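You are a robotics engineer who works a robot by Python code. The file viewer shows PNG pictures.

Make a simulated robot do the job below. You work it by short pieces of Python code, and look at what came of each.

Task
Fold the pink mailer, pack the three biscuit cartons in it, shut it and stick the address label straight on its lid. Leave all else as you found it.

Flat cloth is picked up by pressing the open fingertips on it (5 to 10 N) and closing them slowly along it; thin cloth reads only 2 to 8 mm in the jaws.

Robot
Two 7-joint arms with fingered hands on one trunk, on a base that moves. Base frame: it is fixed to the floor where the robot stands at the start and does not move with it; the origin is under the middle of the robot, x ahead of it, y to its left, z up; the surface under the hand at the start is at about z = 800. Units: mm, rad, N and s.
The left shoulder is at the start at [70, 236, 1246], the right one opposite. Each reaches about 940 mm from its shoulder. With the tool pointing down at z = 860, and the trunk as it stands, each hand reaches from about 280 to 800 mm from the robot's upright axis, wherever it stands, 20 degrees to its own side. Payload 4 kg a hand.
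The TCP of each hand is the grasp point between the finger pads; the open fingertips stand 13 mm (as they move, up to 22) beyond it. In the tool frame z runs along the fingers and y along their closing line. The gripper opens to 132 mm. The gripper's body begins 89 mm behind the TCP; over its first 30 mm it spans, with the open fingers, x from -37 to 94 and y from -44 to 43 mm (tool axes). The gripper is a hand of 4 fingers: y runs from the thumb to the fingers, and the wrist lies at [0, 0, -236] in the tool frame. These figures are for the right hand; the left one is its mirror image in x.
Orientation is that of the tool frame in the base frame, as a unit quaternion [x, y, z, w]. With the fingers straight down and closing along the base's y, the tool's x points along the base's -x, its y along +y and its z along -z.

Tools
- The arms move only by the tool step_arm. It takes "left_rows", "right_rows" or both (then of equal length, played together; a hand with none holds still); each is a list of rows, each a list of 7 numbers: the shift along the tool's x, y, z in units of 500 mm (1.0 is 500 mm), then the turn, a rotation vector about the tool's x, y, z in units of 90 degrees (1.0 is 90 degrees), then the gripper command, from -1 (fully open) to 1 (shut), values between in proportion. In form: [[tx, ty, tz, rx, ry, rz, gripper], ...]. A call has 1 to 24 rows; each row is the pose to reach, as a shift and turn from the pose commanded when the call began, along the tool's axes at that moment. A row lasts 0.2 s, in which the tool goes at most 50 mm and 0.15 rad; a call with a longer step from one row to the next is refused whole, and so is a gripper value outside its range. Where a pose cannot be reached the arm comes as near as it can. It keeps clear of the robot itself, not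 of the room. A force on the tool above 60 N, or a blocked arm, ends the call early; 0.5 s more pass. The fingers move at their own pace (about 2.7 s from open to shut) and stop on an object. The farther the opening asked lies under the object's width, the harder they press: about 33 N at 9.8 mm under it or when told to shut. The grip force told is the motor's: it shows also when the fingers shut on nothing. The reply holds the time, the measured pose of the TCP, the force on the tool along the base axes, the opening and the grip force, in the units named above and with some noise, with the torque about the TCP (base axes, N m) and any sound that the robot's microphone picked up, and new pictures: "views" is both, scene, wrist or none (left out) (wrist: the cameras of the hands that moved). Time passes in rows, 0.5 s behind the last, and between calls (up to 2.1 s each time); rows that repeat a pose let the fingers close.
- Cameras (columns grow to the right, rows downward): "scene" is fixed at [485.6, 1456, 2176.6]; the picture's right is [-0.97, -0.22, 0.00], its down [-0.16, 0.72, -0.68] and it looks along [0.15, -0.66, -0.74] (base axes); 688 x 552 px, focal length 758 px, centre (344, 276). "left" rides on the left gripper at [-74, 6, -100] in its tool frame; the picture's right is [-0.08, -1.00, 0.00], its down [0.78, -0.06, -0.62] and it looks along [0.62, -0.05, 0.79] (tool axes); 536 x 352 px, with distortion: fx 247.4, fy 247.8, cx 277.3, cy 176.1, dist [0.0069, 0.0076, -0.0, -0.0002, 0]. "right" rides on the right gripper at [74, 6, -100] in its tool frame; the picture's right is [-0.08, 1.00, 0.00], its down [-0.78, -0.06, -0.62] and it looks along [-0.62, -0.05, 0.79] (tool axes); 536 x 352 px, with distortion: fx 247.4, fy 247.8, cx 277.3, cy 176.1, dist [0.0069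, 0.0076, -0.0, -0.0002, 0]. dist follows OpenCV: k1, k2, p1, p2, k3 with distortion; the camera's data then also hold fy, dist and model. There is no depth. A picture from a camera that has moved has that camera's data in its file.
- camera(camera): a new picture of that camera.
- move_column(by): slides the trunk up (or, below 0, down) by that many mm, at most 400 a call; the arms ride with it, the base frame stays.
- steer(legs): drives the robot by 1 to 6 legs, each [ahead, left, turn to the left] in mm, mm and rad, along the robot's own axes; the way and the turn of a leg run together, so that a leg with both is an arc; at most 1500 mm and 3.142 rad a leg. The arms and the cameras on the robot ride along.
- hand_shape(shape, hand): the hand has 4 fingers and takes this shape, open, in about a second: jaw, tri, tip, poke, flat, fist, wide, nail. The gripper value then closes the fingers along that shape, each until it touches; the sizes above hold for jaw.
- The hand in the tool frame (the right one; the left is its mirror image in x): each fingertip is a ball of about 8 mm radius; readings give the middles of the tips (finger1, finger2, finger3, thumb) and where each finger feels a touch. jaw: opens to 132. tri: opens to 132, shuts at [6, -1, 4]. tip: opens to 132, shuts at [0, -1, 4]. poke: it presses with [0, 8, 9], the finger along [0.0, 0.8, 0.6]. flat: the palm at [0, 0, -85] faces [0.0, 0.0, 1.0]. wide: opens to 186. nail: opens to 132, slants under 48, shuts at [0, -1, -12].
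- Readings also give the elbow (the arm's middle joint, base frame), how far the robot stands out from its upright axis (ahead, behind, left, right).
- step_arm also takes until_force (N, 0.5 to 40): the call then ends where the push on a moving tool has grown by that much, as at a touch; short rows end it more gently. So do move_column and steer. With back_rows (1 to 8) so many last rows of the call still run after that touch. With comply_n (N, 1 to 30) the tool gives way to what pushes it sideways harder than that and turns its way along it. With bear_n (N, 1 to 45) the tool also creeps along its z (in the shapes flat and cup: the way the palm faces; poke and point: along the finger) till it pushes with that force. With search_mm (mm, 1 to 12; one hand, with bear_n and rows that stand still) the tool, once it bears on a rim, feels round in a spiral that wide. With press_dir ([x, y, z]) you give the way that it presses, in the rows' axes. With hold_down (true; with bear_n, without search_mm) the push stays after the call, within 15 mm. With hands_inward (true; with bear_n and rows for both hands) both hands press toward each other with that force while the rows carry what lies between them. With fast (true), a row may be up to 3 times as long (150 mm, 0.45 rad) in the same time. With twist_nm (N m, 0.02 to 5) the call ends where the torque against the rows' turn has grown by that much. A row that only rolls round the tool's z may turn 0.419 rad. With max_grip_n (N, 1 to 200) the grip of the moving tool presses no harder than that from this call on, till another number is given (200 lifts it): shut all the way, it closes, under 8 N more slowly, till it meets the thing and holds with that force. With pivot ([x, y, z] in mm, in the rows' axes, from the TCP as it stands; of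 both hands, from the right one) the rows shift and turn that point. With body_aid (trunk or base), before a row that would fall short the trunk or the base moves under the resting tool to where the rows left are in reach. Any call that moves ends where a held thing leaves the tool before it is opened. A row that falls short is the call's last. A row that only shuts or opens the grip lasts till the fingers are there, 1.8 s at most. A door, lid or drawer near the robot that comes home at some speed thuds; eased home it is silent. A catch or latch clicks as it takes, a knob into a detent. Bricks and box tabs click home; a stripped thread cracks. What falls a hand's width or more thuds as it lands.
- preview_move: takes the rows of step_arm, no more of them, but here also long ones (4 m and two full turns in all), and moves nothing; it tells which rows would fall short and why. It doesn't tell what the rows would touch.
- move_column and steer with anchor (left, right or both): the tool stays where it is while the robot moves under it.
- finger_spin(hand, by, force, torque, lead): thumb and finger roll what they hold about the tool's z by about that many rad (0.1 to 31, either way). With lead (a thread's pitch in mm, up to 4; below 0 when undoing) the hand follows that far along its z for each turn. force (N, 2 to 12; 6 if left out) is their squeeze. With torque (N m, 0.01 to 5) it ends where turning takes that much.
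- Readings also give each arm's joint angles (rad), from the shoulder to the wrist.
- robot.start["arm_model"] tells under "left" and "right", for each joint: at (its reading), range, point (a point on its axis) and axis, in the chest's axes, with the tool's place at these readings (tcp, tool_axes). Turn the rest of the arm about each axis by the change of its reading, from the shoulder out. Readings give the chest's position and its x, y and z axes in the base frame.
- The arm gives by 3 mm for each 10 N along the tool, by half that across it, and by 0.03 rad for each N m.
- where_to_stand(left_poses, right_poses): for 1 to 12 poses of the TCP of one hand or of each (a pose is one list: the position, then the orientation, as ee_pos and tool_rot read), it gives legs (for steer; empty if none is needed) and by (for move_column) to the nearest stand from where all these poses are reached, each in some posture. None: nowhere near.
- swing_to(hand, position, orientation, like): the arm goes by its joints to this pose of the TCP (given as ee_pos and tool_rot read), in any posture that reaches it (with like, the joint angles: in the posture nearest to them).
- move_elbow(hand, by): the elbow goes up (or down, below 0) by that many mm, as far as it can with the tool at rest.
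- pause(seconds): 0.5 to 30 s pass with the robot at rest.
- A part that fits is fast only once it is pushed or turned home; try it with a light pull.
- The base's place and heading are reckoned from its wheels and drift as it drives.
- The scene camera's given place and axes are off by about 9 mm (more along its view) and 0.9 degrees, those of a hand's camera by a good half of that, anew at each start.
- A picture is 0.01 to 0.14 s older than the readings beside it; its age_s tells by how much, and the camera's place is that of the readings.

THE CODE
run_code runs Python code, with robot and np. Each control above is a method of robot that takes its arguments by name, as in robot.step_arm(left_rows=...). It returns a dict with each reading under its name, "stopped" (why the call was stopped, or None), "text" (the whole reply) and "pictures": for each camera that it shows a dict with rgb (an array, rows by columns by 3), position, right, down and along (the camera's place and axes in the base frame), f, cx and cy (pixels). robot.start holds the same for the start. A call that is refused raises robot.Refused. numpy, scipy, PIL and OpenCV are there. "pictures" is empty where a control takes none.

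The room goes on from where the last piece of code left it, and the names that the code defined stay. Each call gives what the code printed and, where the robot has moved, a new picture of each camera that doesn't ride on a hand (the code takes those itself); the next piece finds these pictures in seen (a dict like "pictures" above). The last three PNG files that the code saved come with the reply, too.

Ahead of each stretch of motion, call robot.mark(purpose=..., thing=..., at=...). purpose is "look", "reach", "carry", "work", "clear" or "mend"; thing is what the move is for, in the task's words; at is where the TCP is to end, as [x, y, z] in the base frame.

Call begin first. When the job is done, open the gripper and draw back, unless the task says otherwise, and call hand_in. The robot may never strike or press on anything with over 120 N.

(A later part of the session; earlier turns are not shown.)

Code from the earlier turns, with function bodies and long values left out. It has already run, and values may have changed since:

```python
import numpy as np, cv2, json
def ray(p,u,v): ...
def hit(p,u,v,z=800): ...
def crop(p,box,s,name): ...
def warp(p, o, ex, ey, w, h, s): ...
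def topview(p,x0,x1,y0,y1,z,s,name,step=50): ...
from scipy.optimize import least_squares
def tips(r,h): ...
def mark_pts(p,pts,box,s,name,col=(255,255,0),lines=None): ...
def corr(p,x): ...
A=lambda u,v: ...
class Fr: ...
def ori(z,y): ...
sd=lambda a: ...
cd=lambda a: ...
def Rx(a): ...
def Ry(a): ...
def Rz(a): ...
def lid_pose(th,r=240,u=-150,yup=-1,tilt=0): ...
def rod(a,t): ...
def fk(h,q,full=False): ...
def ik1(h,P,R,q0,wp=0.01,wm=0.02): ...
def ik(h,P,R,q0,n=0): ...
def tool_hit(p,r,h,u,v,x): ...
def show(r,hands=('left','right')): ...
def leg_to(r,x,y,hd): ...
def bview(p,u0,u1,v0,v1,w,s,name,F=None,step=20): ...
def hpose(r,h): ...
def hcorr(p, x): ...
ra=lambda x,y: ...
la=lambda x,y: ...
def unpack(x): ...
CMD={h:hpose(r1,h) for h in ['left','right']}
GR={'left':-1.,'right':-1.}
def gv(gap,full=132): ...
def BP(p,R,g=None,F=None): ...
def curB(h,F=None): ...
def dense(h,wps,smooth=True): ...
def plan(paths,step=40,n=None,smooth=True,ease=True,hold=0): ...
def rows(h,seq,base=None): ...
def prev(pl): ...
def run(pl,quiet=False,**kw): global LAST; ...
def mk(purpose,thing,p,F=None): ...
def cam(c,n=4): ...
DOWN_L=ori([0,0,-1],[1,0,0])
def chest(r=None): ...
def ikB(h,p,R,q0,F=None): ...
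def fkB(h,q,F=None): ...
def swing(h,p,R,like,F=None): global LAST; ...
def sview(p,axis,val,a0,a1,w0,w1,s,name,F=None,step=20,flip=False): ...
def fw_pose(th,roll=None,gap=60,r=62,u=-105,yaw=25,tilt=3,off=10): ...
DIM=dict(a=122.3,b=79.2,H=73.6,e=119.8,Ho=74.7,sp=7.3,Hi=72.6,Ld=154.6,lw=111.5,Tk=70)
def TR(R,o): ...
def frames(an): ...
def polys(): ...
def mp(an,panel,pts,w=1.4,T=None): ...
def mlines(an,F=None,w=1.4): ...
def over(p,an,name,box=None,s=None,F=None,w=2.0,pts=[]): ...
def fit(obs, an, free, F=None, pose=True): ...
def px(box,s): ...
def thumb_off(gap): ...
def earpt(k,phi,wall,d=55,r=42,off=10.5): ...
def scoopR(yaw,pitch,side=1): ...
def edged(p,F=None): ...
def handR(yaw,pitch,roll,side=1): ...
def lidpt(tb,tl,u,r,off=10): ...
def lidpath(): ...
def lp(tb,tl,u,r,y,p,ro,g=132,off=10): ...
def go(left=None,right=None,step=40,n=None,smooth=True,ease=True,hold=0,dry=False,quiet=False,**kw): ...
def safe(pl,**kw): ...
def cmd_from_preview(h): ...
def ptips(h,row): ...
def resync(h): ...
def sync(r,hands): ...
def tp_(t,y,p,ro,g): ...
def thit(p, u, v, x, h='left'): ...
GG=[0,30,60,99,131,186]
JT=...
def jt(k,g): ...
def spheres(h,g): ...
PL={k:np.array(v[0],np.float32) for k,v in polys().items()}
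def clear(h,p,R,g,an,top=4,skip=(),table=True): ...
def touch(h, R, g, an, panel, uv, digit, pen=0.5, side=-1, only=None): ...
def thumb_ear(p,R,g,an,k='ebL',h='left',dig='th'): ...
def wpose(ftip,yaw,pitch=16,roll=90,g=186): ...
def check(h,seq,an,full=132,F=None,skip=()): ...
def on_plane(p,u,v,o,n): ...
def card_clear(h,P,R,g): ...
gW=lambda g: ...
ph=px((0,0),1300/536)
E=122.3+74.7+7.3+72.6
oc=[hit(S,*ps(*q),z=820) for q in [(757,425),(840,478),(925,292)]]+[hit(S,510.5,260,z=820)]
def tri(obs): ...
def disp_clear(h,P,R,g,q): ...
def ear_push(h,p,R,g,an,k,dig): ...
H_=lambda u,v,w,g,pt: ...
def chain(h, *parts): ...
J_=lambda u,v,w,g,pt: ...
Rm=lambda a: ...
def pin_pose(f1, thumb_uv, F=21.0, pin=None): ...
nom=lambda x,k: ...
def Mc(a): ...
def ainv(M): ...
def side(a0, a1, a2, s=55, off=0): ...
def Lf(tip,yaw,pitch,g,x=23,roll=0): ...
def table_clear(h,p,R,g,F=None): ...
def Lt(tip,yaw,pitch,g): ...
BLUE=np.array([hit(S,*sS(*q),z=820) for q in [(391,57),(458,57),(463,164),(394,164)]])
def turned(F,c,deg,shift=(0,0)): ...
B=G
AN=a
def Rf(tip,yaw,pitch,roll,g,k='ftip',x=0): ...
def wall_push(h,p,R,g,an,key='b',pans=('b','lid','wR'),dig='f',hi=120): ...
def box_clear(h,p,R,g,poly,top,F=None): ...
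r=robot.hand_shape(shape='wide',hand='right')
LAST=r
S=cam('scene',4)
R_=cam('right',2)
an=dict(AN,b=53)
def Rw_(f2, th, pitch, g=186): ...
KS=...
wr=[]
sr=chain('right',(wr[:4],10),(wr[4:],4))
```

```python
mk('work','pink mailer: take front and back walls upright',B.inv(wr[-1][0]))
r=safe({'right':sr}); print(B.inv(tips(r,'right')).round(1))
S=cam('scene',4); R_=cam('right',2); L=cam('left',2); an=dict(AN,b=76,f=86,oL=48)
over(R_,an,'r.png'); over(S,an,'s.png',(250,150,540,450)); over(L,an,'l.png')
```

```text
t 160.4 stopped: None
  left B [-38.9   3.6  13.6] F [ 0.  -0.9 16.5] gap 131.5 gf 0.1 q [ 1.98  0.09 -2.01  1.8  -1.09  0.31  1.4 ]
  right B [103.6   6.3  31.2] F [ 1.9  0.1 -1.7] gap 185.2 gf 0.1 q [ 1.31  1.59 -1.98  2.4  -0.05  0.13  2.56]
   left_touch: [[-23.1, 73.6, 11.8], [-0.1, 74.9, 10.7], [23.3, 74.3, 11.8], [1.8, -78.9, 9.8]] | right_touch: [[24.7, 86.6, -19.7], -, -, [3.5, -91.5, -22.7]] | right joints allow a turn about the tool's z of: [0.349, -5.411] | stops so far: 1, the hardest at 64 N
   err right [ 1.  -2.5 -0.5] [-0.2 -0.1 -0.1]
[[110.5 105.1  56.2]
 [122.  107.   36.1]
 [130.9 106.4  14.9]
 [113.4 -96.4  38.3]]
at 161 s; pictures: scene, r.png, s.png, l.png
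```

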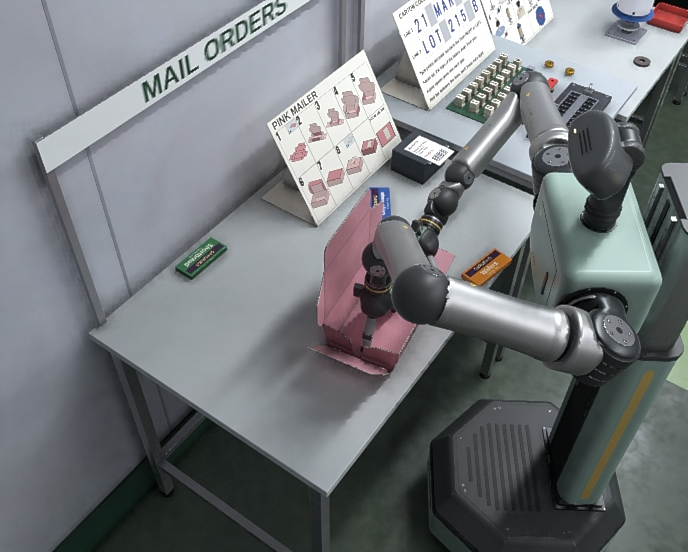

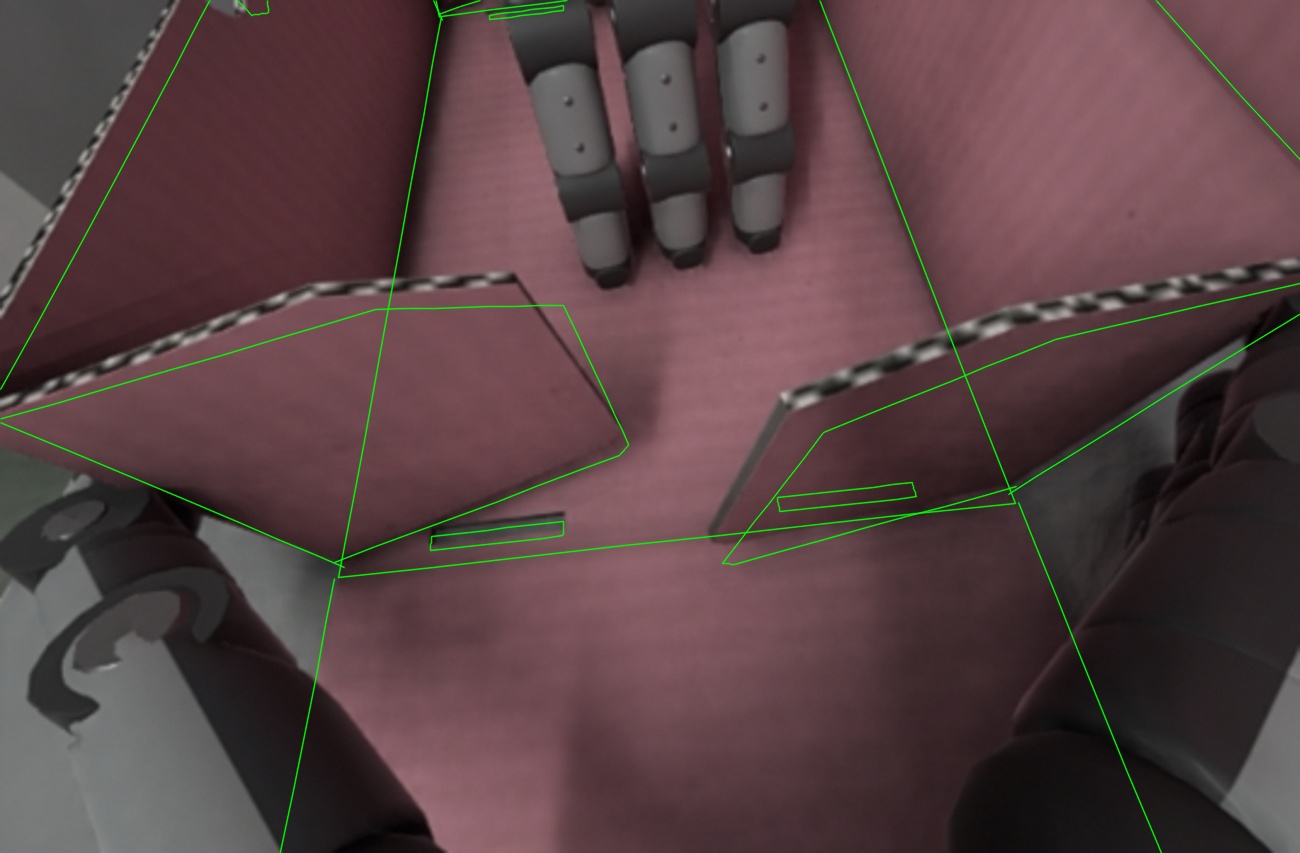

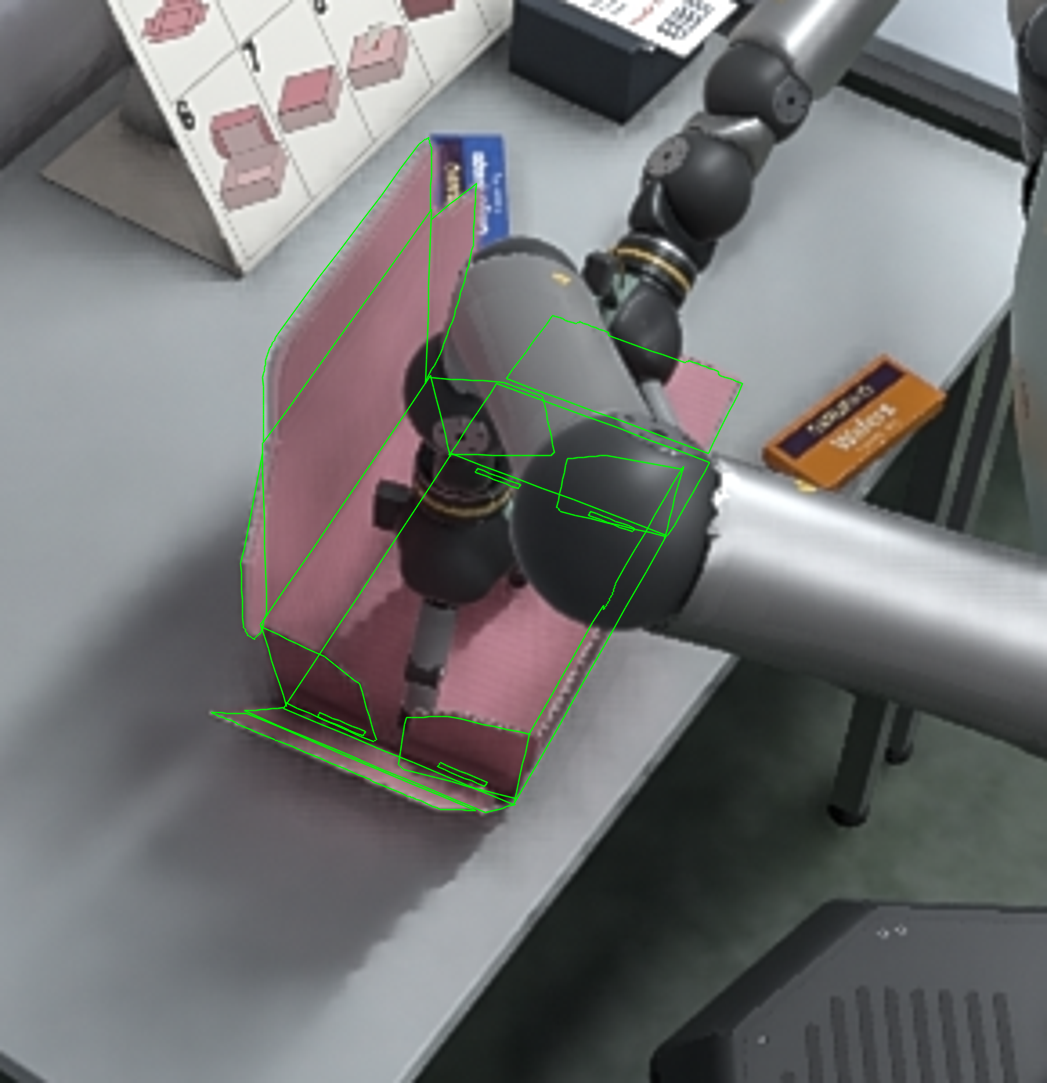

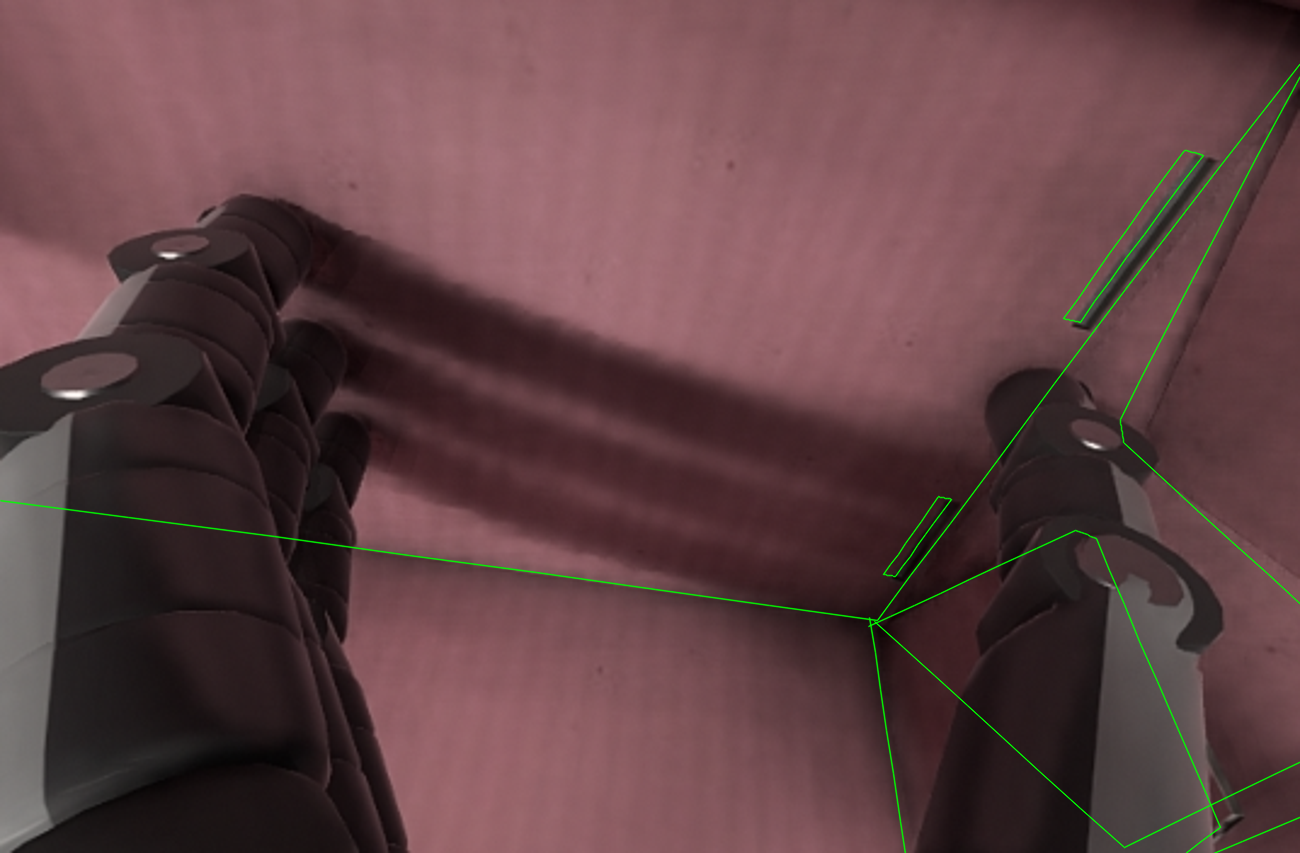

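```python
sS=px((250,150),1083/300)
crop(S,(300,180,420,390),5,'s.png')
obs=[(R_,'base',(114.6,-25.8),ph(564,513)),(R_,'efR',(194.3,-136),ph(516,278)),(R_,'efR',(169.8,-147.8),ph(312,290)),(R_,'ebR',(194.3,136),ph(787,401)),(R_,'ebR',(194.3,85),ph(713,536)),(R_,'ebR',(169.8,147.8),ph(1010,318)),
(L,'base',(-116.4,-57.8),ph(1204,156)),(L,'base',(-116.4,-25.8),ph(1080,326)),(L,'base',(-116.4,25.8),ph(953,500)),
(S,'iR',(E,-72.8),sS(741,385)),(S,'iL',(-E,72.8),sS(209,712)),(S,'f',(-119.8,-152.8),sS(537,738)),(S,'wR',(177.3,277.7),sS(477,190)),(S,'wL',(-177.3,277.7),sS(243,560))]
G,a=fit(obs,dict(AN,b=78,f=80,oL=48),['f','efR','ebR','b','lid','oL'],F=B)
over(S,a,'s2.png',(300,180,420,390),s=5,F=G)
print(mp(a,'wL',[(-177.3,222.7),(-166,200),(-150,177),(-133,162)]).round(1))
```

```text
res [ 0.1 -0.3 -0.2  0.2  0.2 -0.1  0.2  0.  -0.5  1.2 -0.3 -1.1 -0.5  0.6
  0.  -1.  -0.6 -0.  -0.2 -0.1  0.2  0.1  0.3  0.6 -0.  -1.4 -0.4  1.8]
shift [-2.2  0.4  0. ] turn 0.01 {'f': 80.2, 'efR': 102.1, 'ebR': 80.1, 'b': 78.1, 'lid': 11.1, 'oL': 48.5}
[[-174.4   75.9  143.6]
 [-163.6   78.9  120.8]
 [-148.3   83.3   97.8]
 [-132.    88.2   82.7]]
at 161 s; pictures: s.png, s2.png
```

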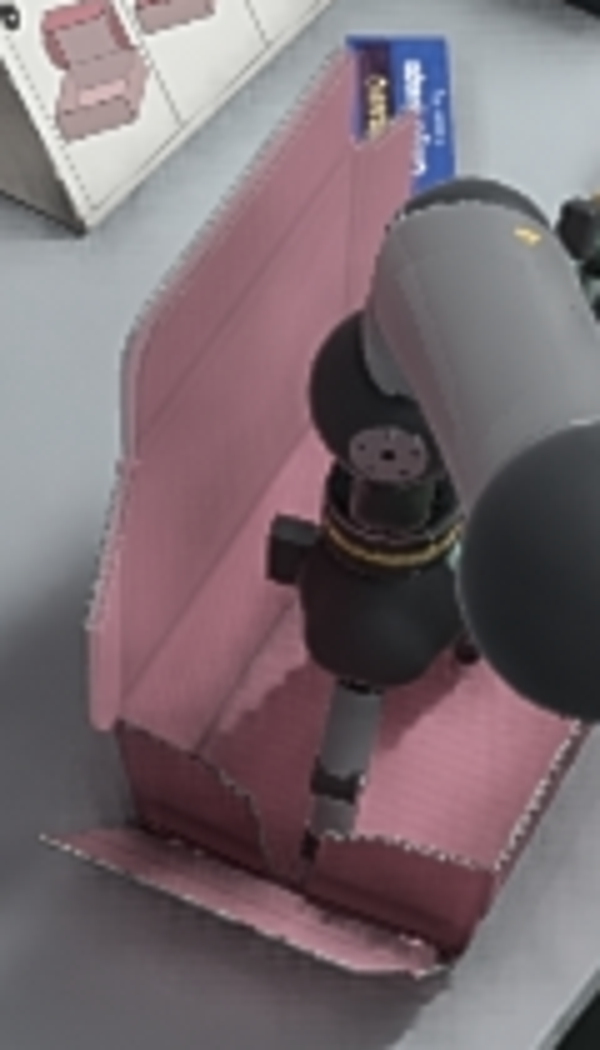

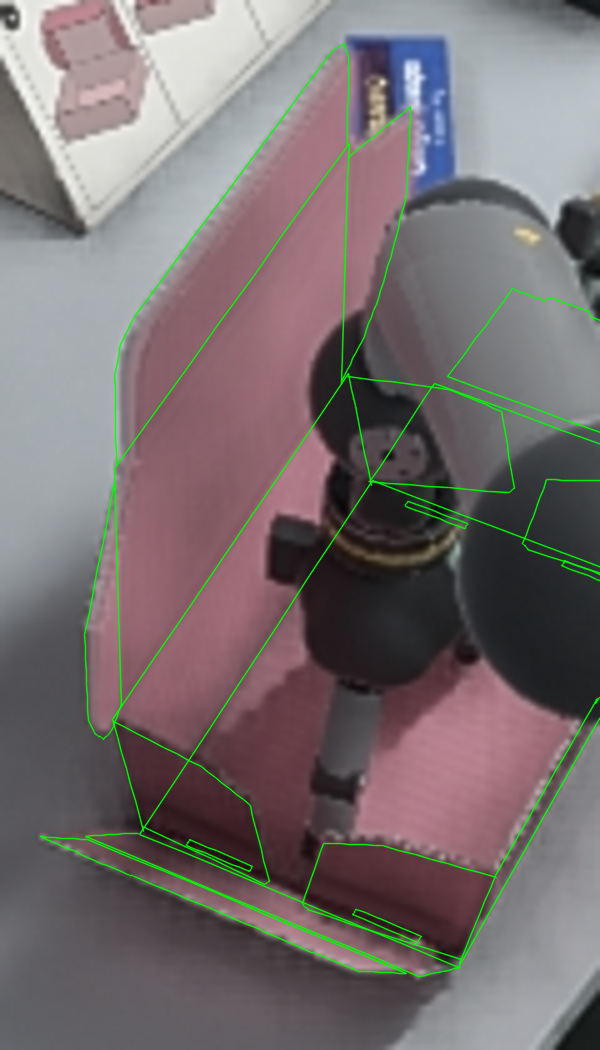

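```python
B=G; AN=a
V0=-28
def Lc(cfg,s,thumb=None,pitch=None,g=None,off=9.7,v=None):
    # left hand with finger 2 on the inner panel; thumb's tip at thumb (u,w), or given pitch and gap
    f,n,c1=side(*cfg,s,off)
    if thumb is not None:
        d=f-np.array(thumb); span=np.linalg.norm(d); pitch=np.degrees(np.arctan2(d[0],d[1]))
        g=float(np.interp(span,[jt('ftip',k)[0]-jt('ttip',k)[0] for k in GG],GG))
    R=ori([cd(pitch),0,-sd(pitch)],[sd(pitch),0,cd(pitch)])
    return np.array([f[0],V0 if v is None else v,f[1]])-R@np.r_[0,jt('ftip',g)],R,g,pitch
def cfg_an(cfg,**k): return dict(AN,oL=cfg[0],iL=cfg[1]+cfg[2],**k)
K1=[Lc((50,1.5,1.5),62,pitch=38,g=70,off=30),Lc((66,8,8),60,pitch=27,g=70),Lc((88,14,13),56,pitch=30,g=70),Lc((91,26,24),50,(-140,58)),Lc((91,39,36),44,(-137,61))]
for k in K1: print(k[0].round(),round(k[2]),round(k[3]))
wl=[BP((-45,-10,80),DOWN_L,gW(120)),BP((-100,V0,160),DOWN_L,gW(105)),BP((-215,V0,165),handR(0,72,0),gW(88)),BP((-290,V0,118),handR(0,52,0),gW(74))]+[BP(k[0],k[1],gW(k[2])) for k in K1[:1]]
sl1=plan({'left':wl},step=40)['left']
an=dict(AN,b=75,f=87)
for i,(p,R,g) in enumerate(sl1):
    G_=(1-g)/2*186; print(i,B.inv(p).round(),clear('left',B.inv(p),B.R.T@R,G_,dict(an,oL=56),2))
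for k,c in zip(K1[1:],[(66,8,8),(88,14,13),(91,26,24),(91,39,36)]): print(clear('left',k[0],k[1],k[2],cfg_an(c,b=89,f=89,efL=90,ebL=90),4))
prev({'left':sl1})
```

```text
[-267.  -28.   65.] 70 38
[-197.  -28.   99.] 70 27
[-134.  -28.  103.] 70 30
[-116.  -28.   94.] 67 41
[-109.  -28.   86.] 56 56
0 [-38.  -2.  26.] [(9.2, 'oL', 'thtip'), (10.0, 'base', 'f1tip')]
1 [-42.  -8.  63.] [(11.1, 'efL', 'thtip'), (24.7, 'ebL', 'thtip')]
2 [-51. -13.  99.] [(22.5, 'efL', 'thtip'), (33.7, 'ebL', 'thtip')]
3 [-68. -19. 132.] [(48.9, 'efL', 'thtip'), (49.4, 'iL', 'thtip')]
4 [-93. -26. 158.] [(43.0, 'iL', 'thtip'), (73.1, 'tuck', 'box')]
5 [-129.  -31.  162.] [(16.1, 'iL', 'thtip'), (83.3, 'oL', 'thtip')]
6 [-167.  -30.  164.] [(12.2, 'iL', 'thtip'), (89.1, 'efL', 'f1tip')]
7 [-204.  -28.  165.] [(39.8, 'iL', 'thtip'), (83.8, 'wL', 'f3tip')]
8 [-237.  -28.  161.] [(35.9, 'iL', 'f1tip'), (82.2, 'wL', 'f3tip')]
9 [-269.  -28.  146.] [(26.7, 'iL', 'f1tip'), (93.5, 'wL', 'f3tip')]
10 [-288.  -28.  125.] [(34.1, 'iL', 'f1tip'), (85.1, 'table', 'thtip')]
11 [-288.  -28.  104.] [(35.8, 'iL', 'f1tip'), (61.4, 'table', 'thtip')]
12 [-277.  -28.   79.] [(33.4, 'table', 'thtip'), (33.8, 'iL', 'f1dip')]
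13 [-267.  -28.   65.] [(18.3, 'table', 'thtip'), (30.0, 'iL', 'f1dip')]
[(-0.0, 'iL', 'f1tip'), (41.3, 'wL', 'f3dip'), (48.0, 'table', 'thtip'), (51.3, 'oL', 'thtip')]
[(-0.1, 'iL', 'f1tip'), (18.1, 'oL', 'thtip'), (22.7, 'efL', 'thtip'), (36.1, 'wL', 'f3prox')]
[(-0.1, 'iL', 'f1tip'), (8.9, 'oL', 'thtip'), (10.4, 'efL', 'thtip'), (27.0, 'wL', 'box')]
[(-0.2, 'iL', 'f1tip'), (3.1, 'wL', 'box'), (5.7, 'oL', 'thtip'), (7.2, 'efL', 'thtip')]
PREVIEW every row is in reach
left fingertips at the last pose, as now bent (base frame): [[637.0, 556.0, 920.0], [659.0, 550.0, 920.0], [681.0, 544.0, 920.0], [683.0, 641.0, 803.0]]
at 161 s; pictures: scene
```

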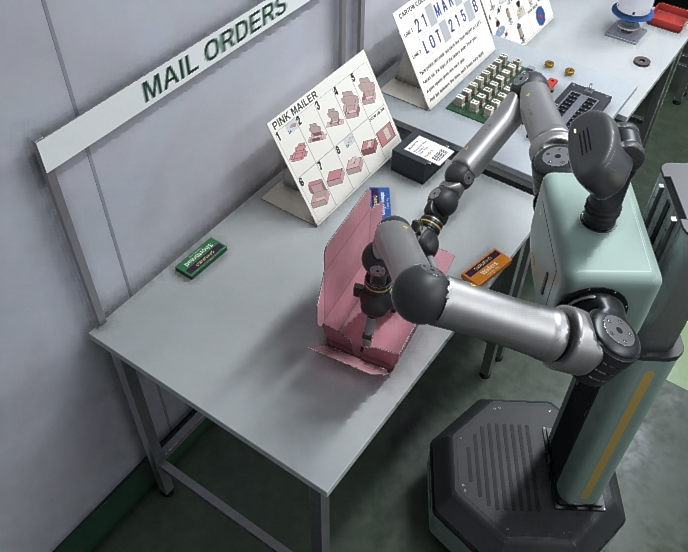

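```python
import inspect
print(AN); print(DIM); print({k:np.round(v,1).tolist() for k,v in PL.items()})
print(GG); print({k:v for k,v in JT.items()})
for w in wl: print(np.round(B.inv(w[0]),1), np.round((B.R.T@w[1])[:,2],2), np.round((B.R.T@w[1])[:,1],2), w[2])
print('K1',K1)
show(LAST)
print(curB('left'),curB('right'),GR)
P_=cam('scene',4); over(P_,AN,'/tmp/a.png',(200,120,480,340))
PR=cam('right',3); over(PR,AN,'/tmp/b.png')
PLf=cam('left',3); over(PLf,AN,'/tmp/c.png')
```

```text
{'f': np.float64(80.23074980405123), 'efL': np.float64(77.6221179554495), 'b': np.float64(78.10644036109639), 'lid': np.float64(11.135556786463123), 'wL': np.float64(17.139637874166134), 'ebL': np.float64(79.22313571761637), 'efR': np.float64(102.05756892843624), 'ebR': np.float64(80.12870140796174), 'wR': np.float64(0.872018159114467), 'tuck': 0, 'oL': np.float64(48.52916385131951), 'iL': 3}
{'a': 122.3, 'b': 79.2, 'H': 73.6, 'e': 119.8, 'Ho': 74.7, 'sp': 7.3, 'Hi': 72.6, 'Ld': 154.6, 'lw': 111.5, 'Tk': 70}
{'base': [[-122.30000305175781, -79.19999694824219], [122.30000305175781, -79.19999694824219], [122.30000305175781, 79.19999694824219], [-122.30000305175781, 79.19999694824219], [-122.30000305175781, -79.19999694824219]], 'f': [[-119.80000305175781, -79.19999694824219], [-119.80000305175781, -152.8000030517578], [-10.0, -152.8000030517578], [-7.0, -144.8000030517578], [0.0, -141.8000030517578], [7.0, -144.8000030517578], [10.0, -152.8000030517578], [119.80000305175781, -152.8000030517578], [119.80000305175781, -79.19999694824219]], 'b': [[-119.80000305175781, 79.19999694824219], [-119.80000305175781, 152.8000030517578], [119.80000305175781, 152.8000030517578], [119.80000305175781, 79.19999694824219]], 'lid': [[-111.5, 152.8000030517578], [-111.5, 307.3999938964844], [111.5, 307.3999938964844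], [111.5, 152.8000030517578]], 'tuck': [[-109.5, 307.3999938964844], [-108.5, 359.3999938964844], [-103.0, 372.3999938964844], [-91.0, 377.3999938964844], [91.0, 377.3999938964844], [103.0, 372.3999938964844], [108.5, 359.3999938964844], [109.5, 307.3999938964844]], 'efL': [[-119.80000305175781, -82.0], [-191.0, -82.5], [-194.3000030517578, -86.0], [-194.3000030517578, -136.0], [-169.8000030517578, -147.8000030517578], [-119.80000305175781, -151.0]], 'ebL': [[-119.80000305175781, 82.0], [-191.0, 82.5], [-194.3000030517578, 86.0], [-194.3000030517578, 136.0], [-169.8000030517578, 147.8000030517578], [-119.80000305175781, 151.0]], 'wL': [[-111.5, 299.0], [-177.3000030517578, 277.70001220703125], [-177.3000030517578, 222.6999969482422], [-166.0, 200.0], [-150.0, 177.0], [-133.0, 162.0], [-111.5, 155.0]], 'oL': [[-122.30000305175781, -80.0], [-197.0, -80.0], [-197.0, 80.0], [-122.30000305175781, 80.0]], 'iL': [[-204.3000030517578, 76.0], [-276.8999938964844, 72.80000305175781], [-276.8999938964844, 55.0], [-279.8999938964844, 53.0], [-279.8999938964844, 31.0], [-276.8999938964844, 29.0], [-276.8999938964844, -29.0], [-279.8999938964844, -31.0], [-279.8999938964844, -53.0], [-276.8999938964844, -55.0], [-276.8999938964844, -72.80000305175781], [-204.3000030517578, -76.0], [-204.3000030517578, 76.0]], 'efR': [[119.80000305175781, -82.0], [191.0, -82.5], [194.3000030517578, -86.0], [194.3000030517578, -136.0], [169.8000030517578, -147.8000030517578], [119.80000305175781, -151.0]], 'ebR': [[119.80000305175781, 82.0], [191.0, 82.5], [194.3000030517578, 86.0], [194.3000030517578, 136.0], [169.8000030517578, 147.8000030517578], [119.80000305175781, 151.0]], 'wR': [[111.5, 299.0], [177.3000030517578, 277.70001220703125], [177.3000030517578, 222.6999969482422], [166.0, 200.0], [150.0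, 177.0], [133.0, 162.0], [111.5, 155.0]], 'oR': [[122.30000305175781, -80.0], [197.0, -80.0], [197.0, 80.0], [122.30000305175781, 80.0]], 'iR': [[204.3000030517578, 76.0], [276.8999938964844, 72.80000305175781], [276.8999938964844, 55.0], [279.8999938964844, 53.0], [279.8999938964844, 31.0], [276.8999938964844, 29.0], [276.8999938964844, -29.0], [279.8999938964844, -31.0], [279.8999938964844, -53.0], [276.8999938964844, -55.0], [276.8999938964844, -72.80000305175781], [204.3000030517578, -76.0], [204.3000030517578, 76.0]]}
[0, 30, 60, 99, 131, 186]
{'ftip': [(8, 5), (23, 5), (38, 5), (57.5, 5), (73.5, 5), (101, -11.5)], 'fdip': [(26, -6), (39, -9), (51, -12), (64, -15), (71, -16), (92, -30)], 'fpip': [(44, -37), (51, -43), (56, -47), (61, -50), (59, -49), (69, -55)], 'ttip': [(-10, 4), (-24.5, 4), (-39.5, 4), (-59, 4), (-75.5, 4), (-100.4, -15.5)], 'tdip': [(-18, -15), (-31, -15), (-44, -16), (-61, -17), (-72, -16), (-93, -32)], 'tpip': [(-43, -38), (-52, -43), (-59, -47), (-63, -50), (-59, -47), (-70, -55)]}
[-45. -10.  80.] [ 0.  0. -1.] [1. 0. 0.] -0.29032258064516125
[-100.  -28.  160.] [ 0.  0. -1.] [1. 0. 0.] -0.12903225806451624
[-215.  -28.  165.] [ 0.31  0.   -0.95] [ 0.95 -0.    0.31] 0.053763440860215006
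[-290.  -28.  118.] [ 0.62  0.   -0.79] [0.79 0.   0.62] 0.20430107526881724
[-266.5  -28.    65. ] [ 0.79  0.   -0.62] [0.62 0.   0.79] 0.24731182795698925
K1 [(array([-266.54568523,  -28.        ,   64.99135535]), array([[-0.        ,  0.61566148,  0.78801075],
       [ 1.        ,  0.        ,  0.        ],
       [ 0.        ,  0.78801075, -0.61566148]]), 70, 38), (array([-196.62799037,  -28.        ,   98.68183307]), array([[-0.        ,  0.4539905 ,  0.89100652],
       [ 1.        ,  0.        ,  0.        ],
       [ 0.        ,  0.89100652, -0.4539905 ]]), 70, 27), (array([-134.34392696,  -28.        ,  103.30851311]), array([[-0.       ,  0.5      ,  0.8660254],
       [ 1.       ,  0.       ,  0.       ],
       [ 0.       ,  0.8660254, -0.5      ]]), 70, 30), (array([-115.75350942,  -28.        ,   93.63868574]), array([[-0.        ,  0.65461178,  0.75596522],
       [ 1.        ,  0.        ,  0.        ],
       [ 0.        ,  0.75596522, -0.65461178]]), 66.62729067147308, np.float64(40.89021978728383)), (array([-108.63044752,  -28.        ,   85.94383639]), array([[-0.        ,  0.83178457,  0.55509858],
       [ 1.        ,  0.        ,  0.        ],
       [ 0.        ,  0.55509858, -0.83178457]]), 55.88728815453992, np.float64(56.28249522158196))]
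t 160.4 stopped: None
  left B [-36.7   3.2  13.6] F [ 0.  -0.9 16.5] gap 131.5 gf 0.1 q [ 1.98  0.09 -2.01  1.8  -1.09  0.31  1.4 ]
  right B [105.8   5.9  31.2] F [ 1.9  0.1 -1.7] gap 185.2 gf 0.1 q [ 1.31  1.59 -1.98  2.4  -0.05  0.13  2.56]
   left_touch: [[-23.1, 73.6, 11.8], [-0.1, 74.9, 10.7], [23.3, 74.3, 11.8], [1.8, -78.9, 9.8]] | right_touch: [[24.7, 86.6, -19.7], -, -, [3.5, -91.5, -22.7]] | right joints allow a turn about the tool's z of: [0.349, -5.411] | stops so far: 1, the hardest at 64 N
(array([-38.37607823,   0.83303003,   7.5       ]), array([[-0.1450043 ,  0.98943102,  0.        ],
       [ 0.98943102,  0.1450043 ,  0.        ],
       [ 0.        ,  0.        , -1.        ]])) (array([104.77852564,   8.3662809 ,  31.72578082]), array([[-0.3899565 ,  0.05807758, -0.91899996],
       [ 0.02468712,  0.99830971,  0.05261427],
       [ 0.9205023 , -0.00217019, -0.39073113]])) {'left': -0.4193548387096775, 'right': -1.0}
at 161 s; pictures: a.png, b.png, c.png
```

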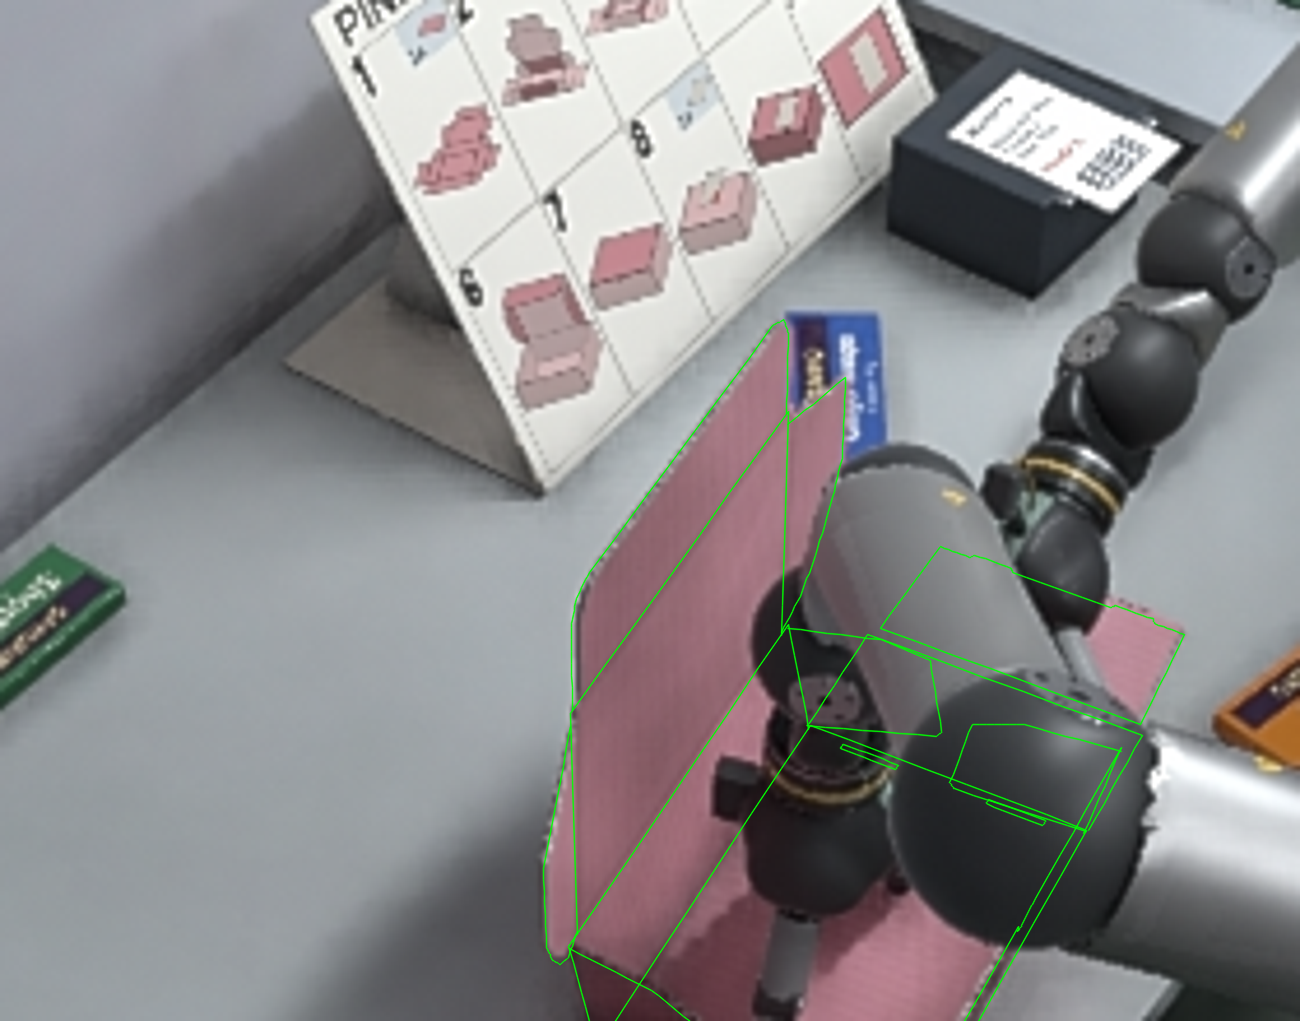

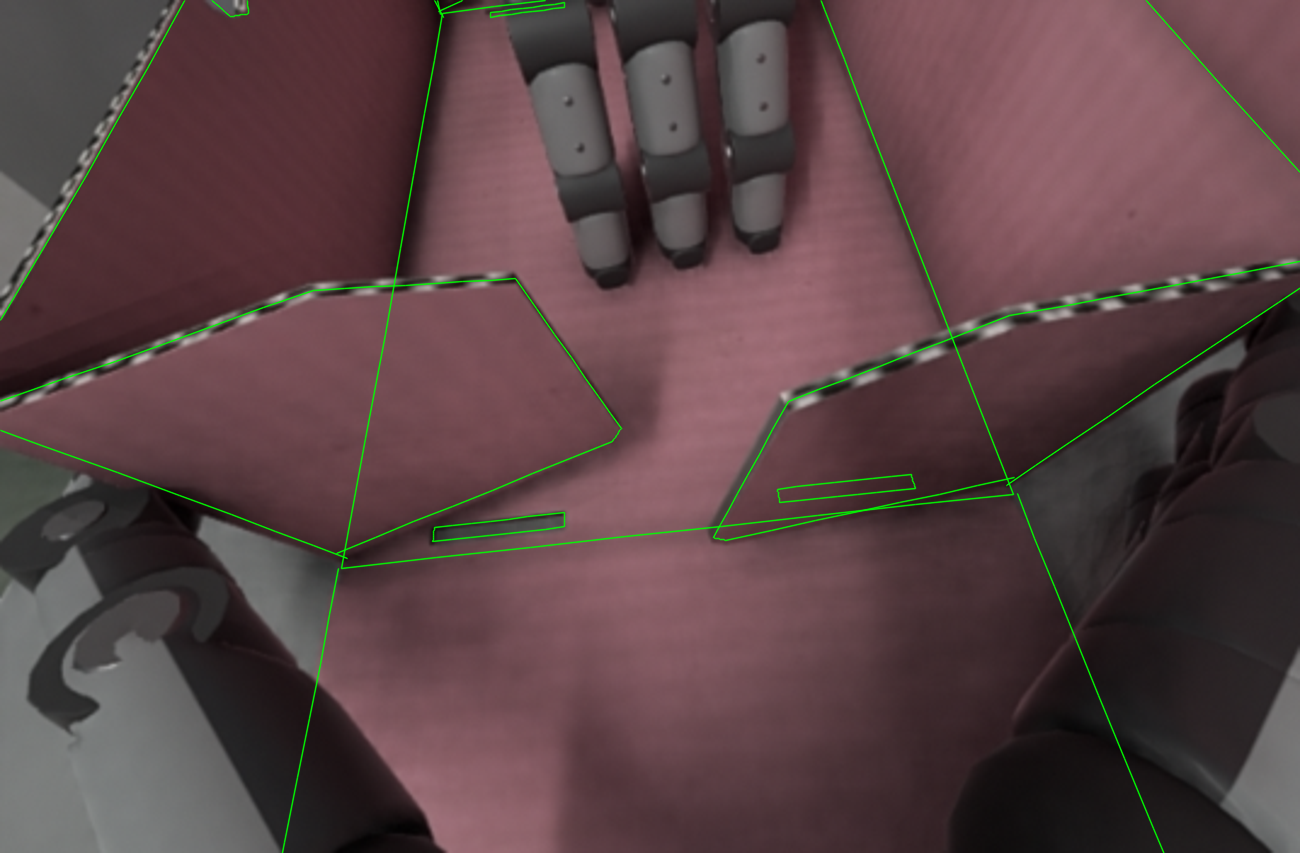

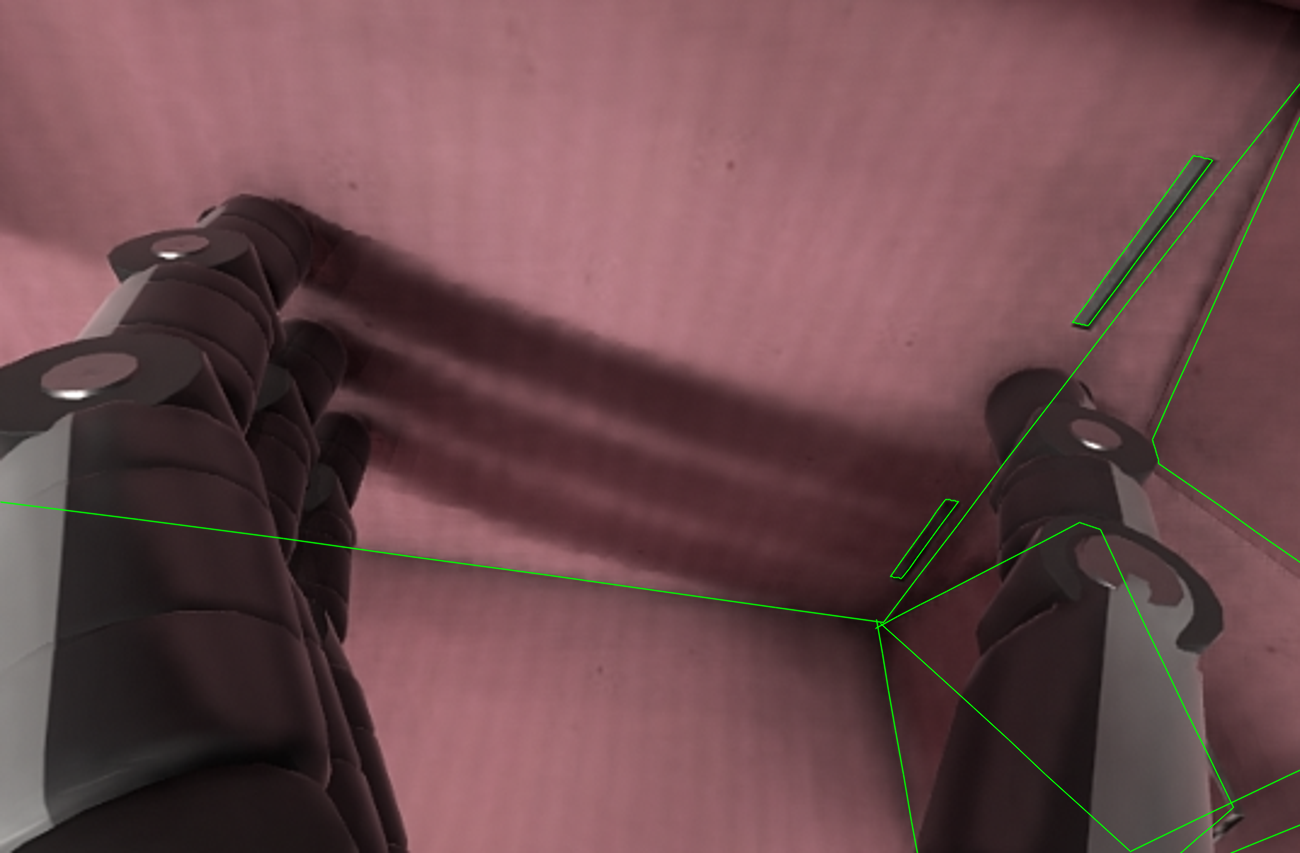

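```python
R90=ori([0,0,-1],[1,0,0])
def Rp(p): return ori([cd(p),0,-sd(p)],[sd(p),0,cd(p)])
wl=[BP([-42,-8,75],R90,gW(120)),BP([-100,-28,172],R90,gW(105)),BP([-215,-28,182],Rp(72),gW(88)),BP([-292,-28,130],Rp(52),gW(74))]
wl2=[BP(K1[0][0],K1[0][1],gW(70))]
pl=plan({'left':wl+wl2},step=38)['left']
for o in (48,60):
    an=dict(AN,oL=o,b=75,f=88)
    print(o,len(pl),check('left',pl,an,186)[:6])
for p,R,g in pl: print(B.inv(p).round(0),round((1-g)/2*186))
prev({'left':pl});
```

```text
48 15 [(14, 8.8, 'iL', 'f1dip'), (0, 9.2, 'base', 'f1tip'), (1, 13.0, 'efL', 'thtip'), (13, 13.3, 'iL', 'f1tip'), (2, 22.6, 'efL', 'thtip'), (12, 24.0, 'iL', 'f1tip')]
60 15 [(0, 8.1, 'oL', 'thtip'), (1, 13.0, 'efL', 'thtip'), (6, 17.6, 'iL', 'thtip'), (14, 18.3, 'table', 'thtip'), (2, 22.6, 'efL', 'thtip'), (5, 28.9, 'iL', 'thtip')]
[-38.  -2.  25.] 129
[-40.  -6.  61.] 123
[-47. -11.  96.] 117
[-60. -16. 129.] 113
[-80. -22. 158.] 109
[-109.  -30.  174.] 103
[-144.  -31.  178.] 98
[-180.  -29.  181.] 93
[-215.  -28.  182.] 88
[-247.  -28.  174.] 84
[-276.  -28.  156.] 79
[-292.  -28.  134.] 75
[-289.  -28.  110.] 73
[-277.  -28.   80.] 71
[-267.  -28.   65.] 70
PREVIEW every row is in reach
left fingertips at the last pose, as now bent (base frame): [[637.0, 556.0, 920.0], [659.0, 550.0, 920.0], [681.0, 544.0, 920.0], [683.0, 641.0, 803.0]]
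at 161 s; pictures: scene
```

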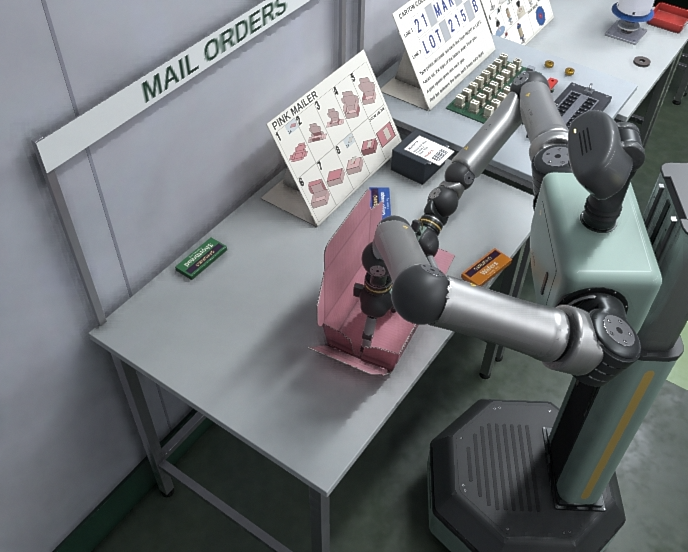

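```python
pR,RR=curB('right')
seqR=plan({'right':[BP(pR+[-4,5,0],RR,GR['right'])]},n=2)['right']
SL=pl
seqL=[(CMD['left'][0],CMD['left'][1],GR['left'])]*2+SL[:10]
seqR=seqR+[seqR[-1]]*10
mk('reach','left side wall of the mailer',K1[0][0])
r=safe({'left':seqL,'right':seqR})
P_=cam('scene',4); over(P_,dict(AN,b=75,f=88),'/tmp/a.png',(280,170,500,400))
PR=cam('right',3); over(PR,dict(AN,b=75,f=88),'/tmp/b.png')
PLf=cam('left',3); over(PLf,dict(AN,b=75,f=88),'/tmp/c.png')
```

```text
t 162.3 stopped: stopped in row 5 (left hand): the held thing left the tool; the commanded pose is now the measured one
  left B [-37.5  -1.9  42.5] F [ 0.2 -0.3  0.2] gap 121.7 gf 4.5 q [ 2.05  0.11 -1.98  1.83 -1.11  0.37  1.35]
  right B [99.5 16.1 31.4] F [-0.1 -0.4 -0.4] gap 184.8 gf 0.0 q [ 1.32  1.57 -1.96  2.39 -0.06  0.13  2.58]
   left joints allow a turn about the tool's z of: [4.712, -1.745] | right joints allow a turn about the tool's z of: [0.349, -5.585] | stops so far: 1, the hardest at 64 N | stopped in row 5 (left hand): the held thing left the tool; the commanded pose is now the measured one
   err left [ 1.5  1.9 -1.5] [-0.2 -0.  -0.2]
   err right [-0.3  3.1 -0.9] [-0.3 -0.   0.1]
at 163 s; pictures: scene, a.png, b.png, c.png
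```

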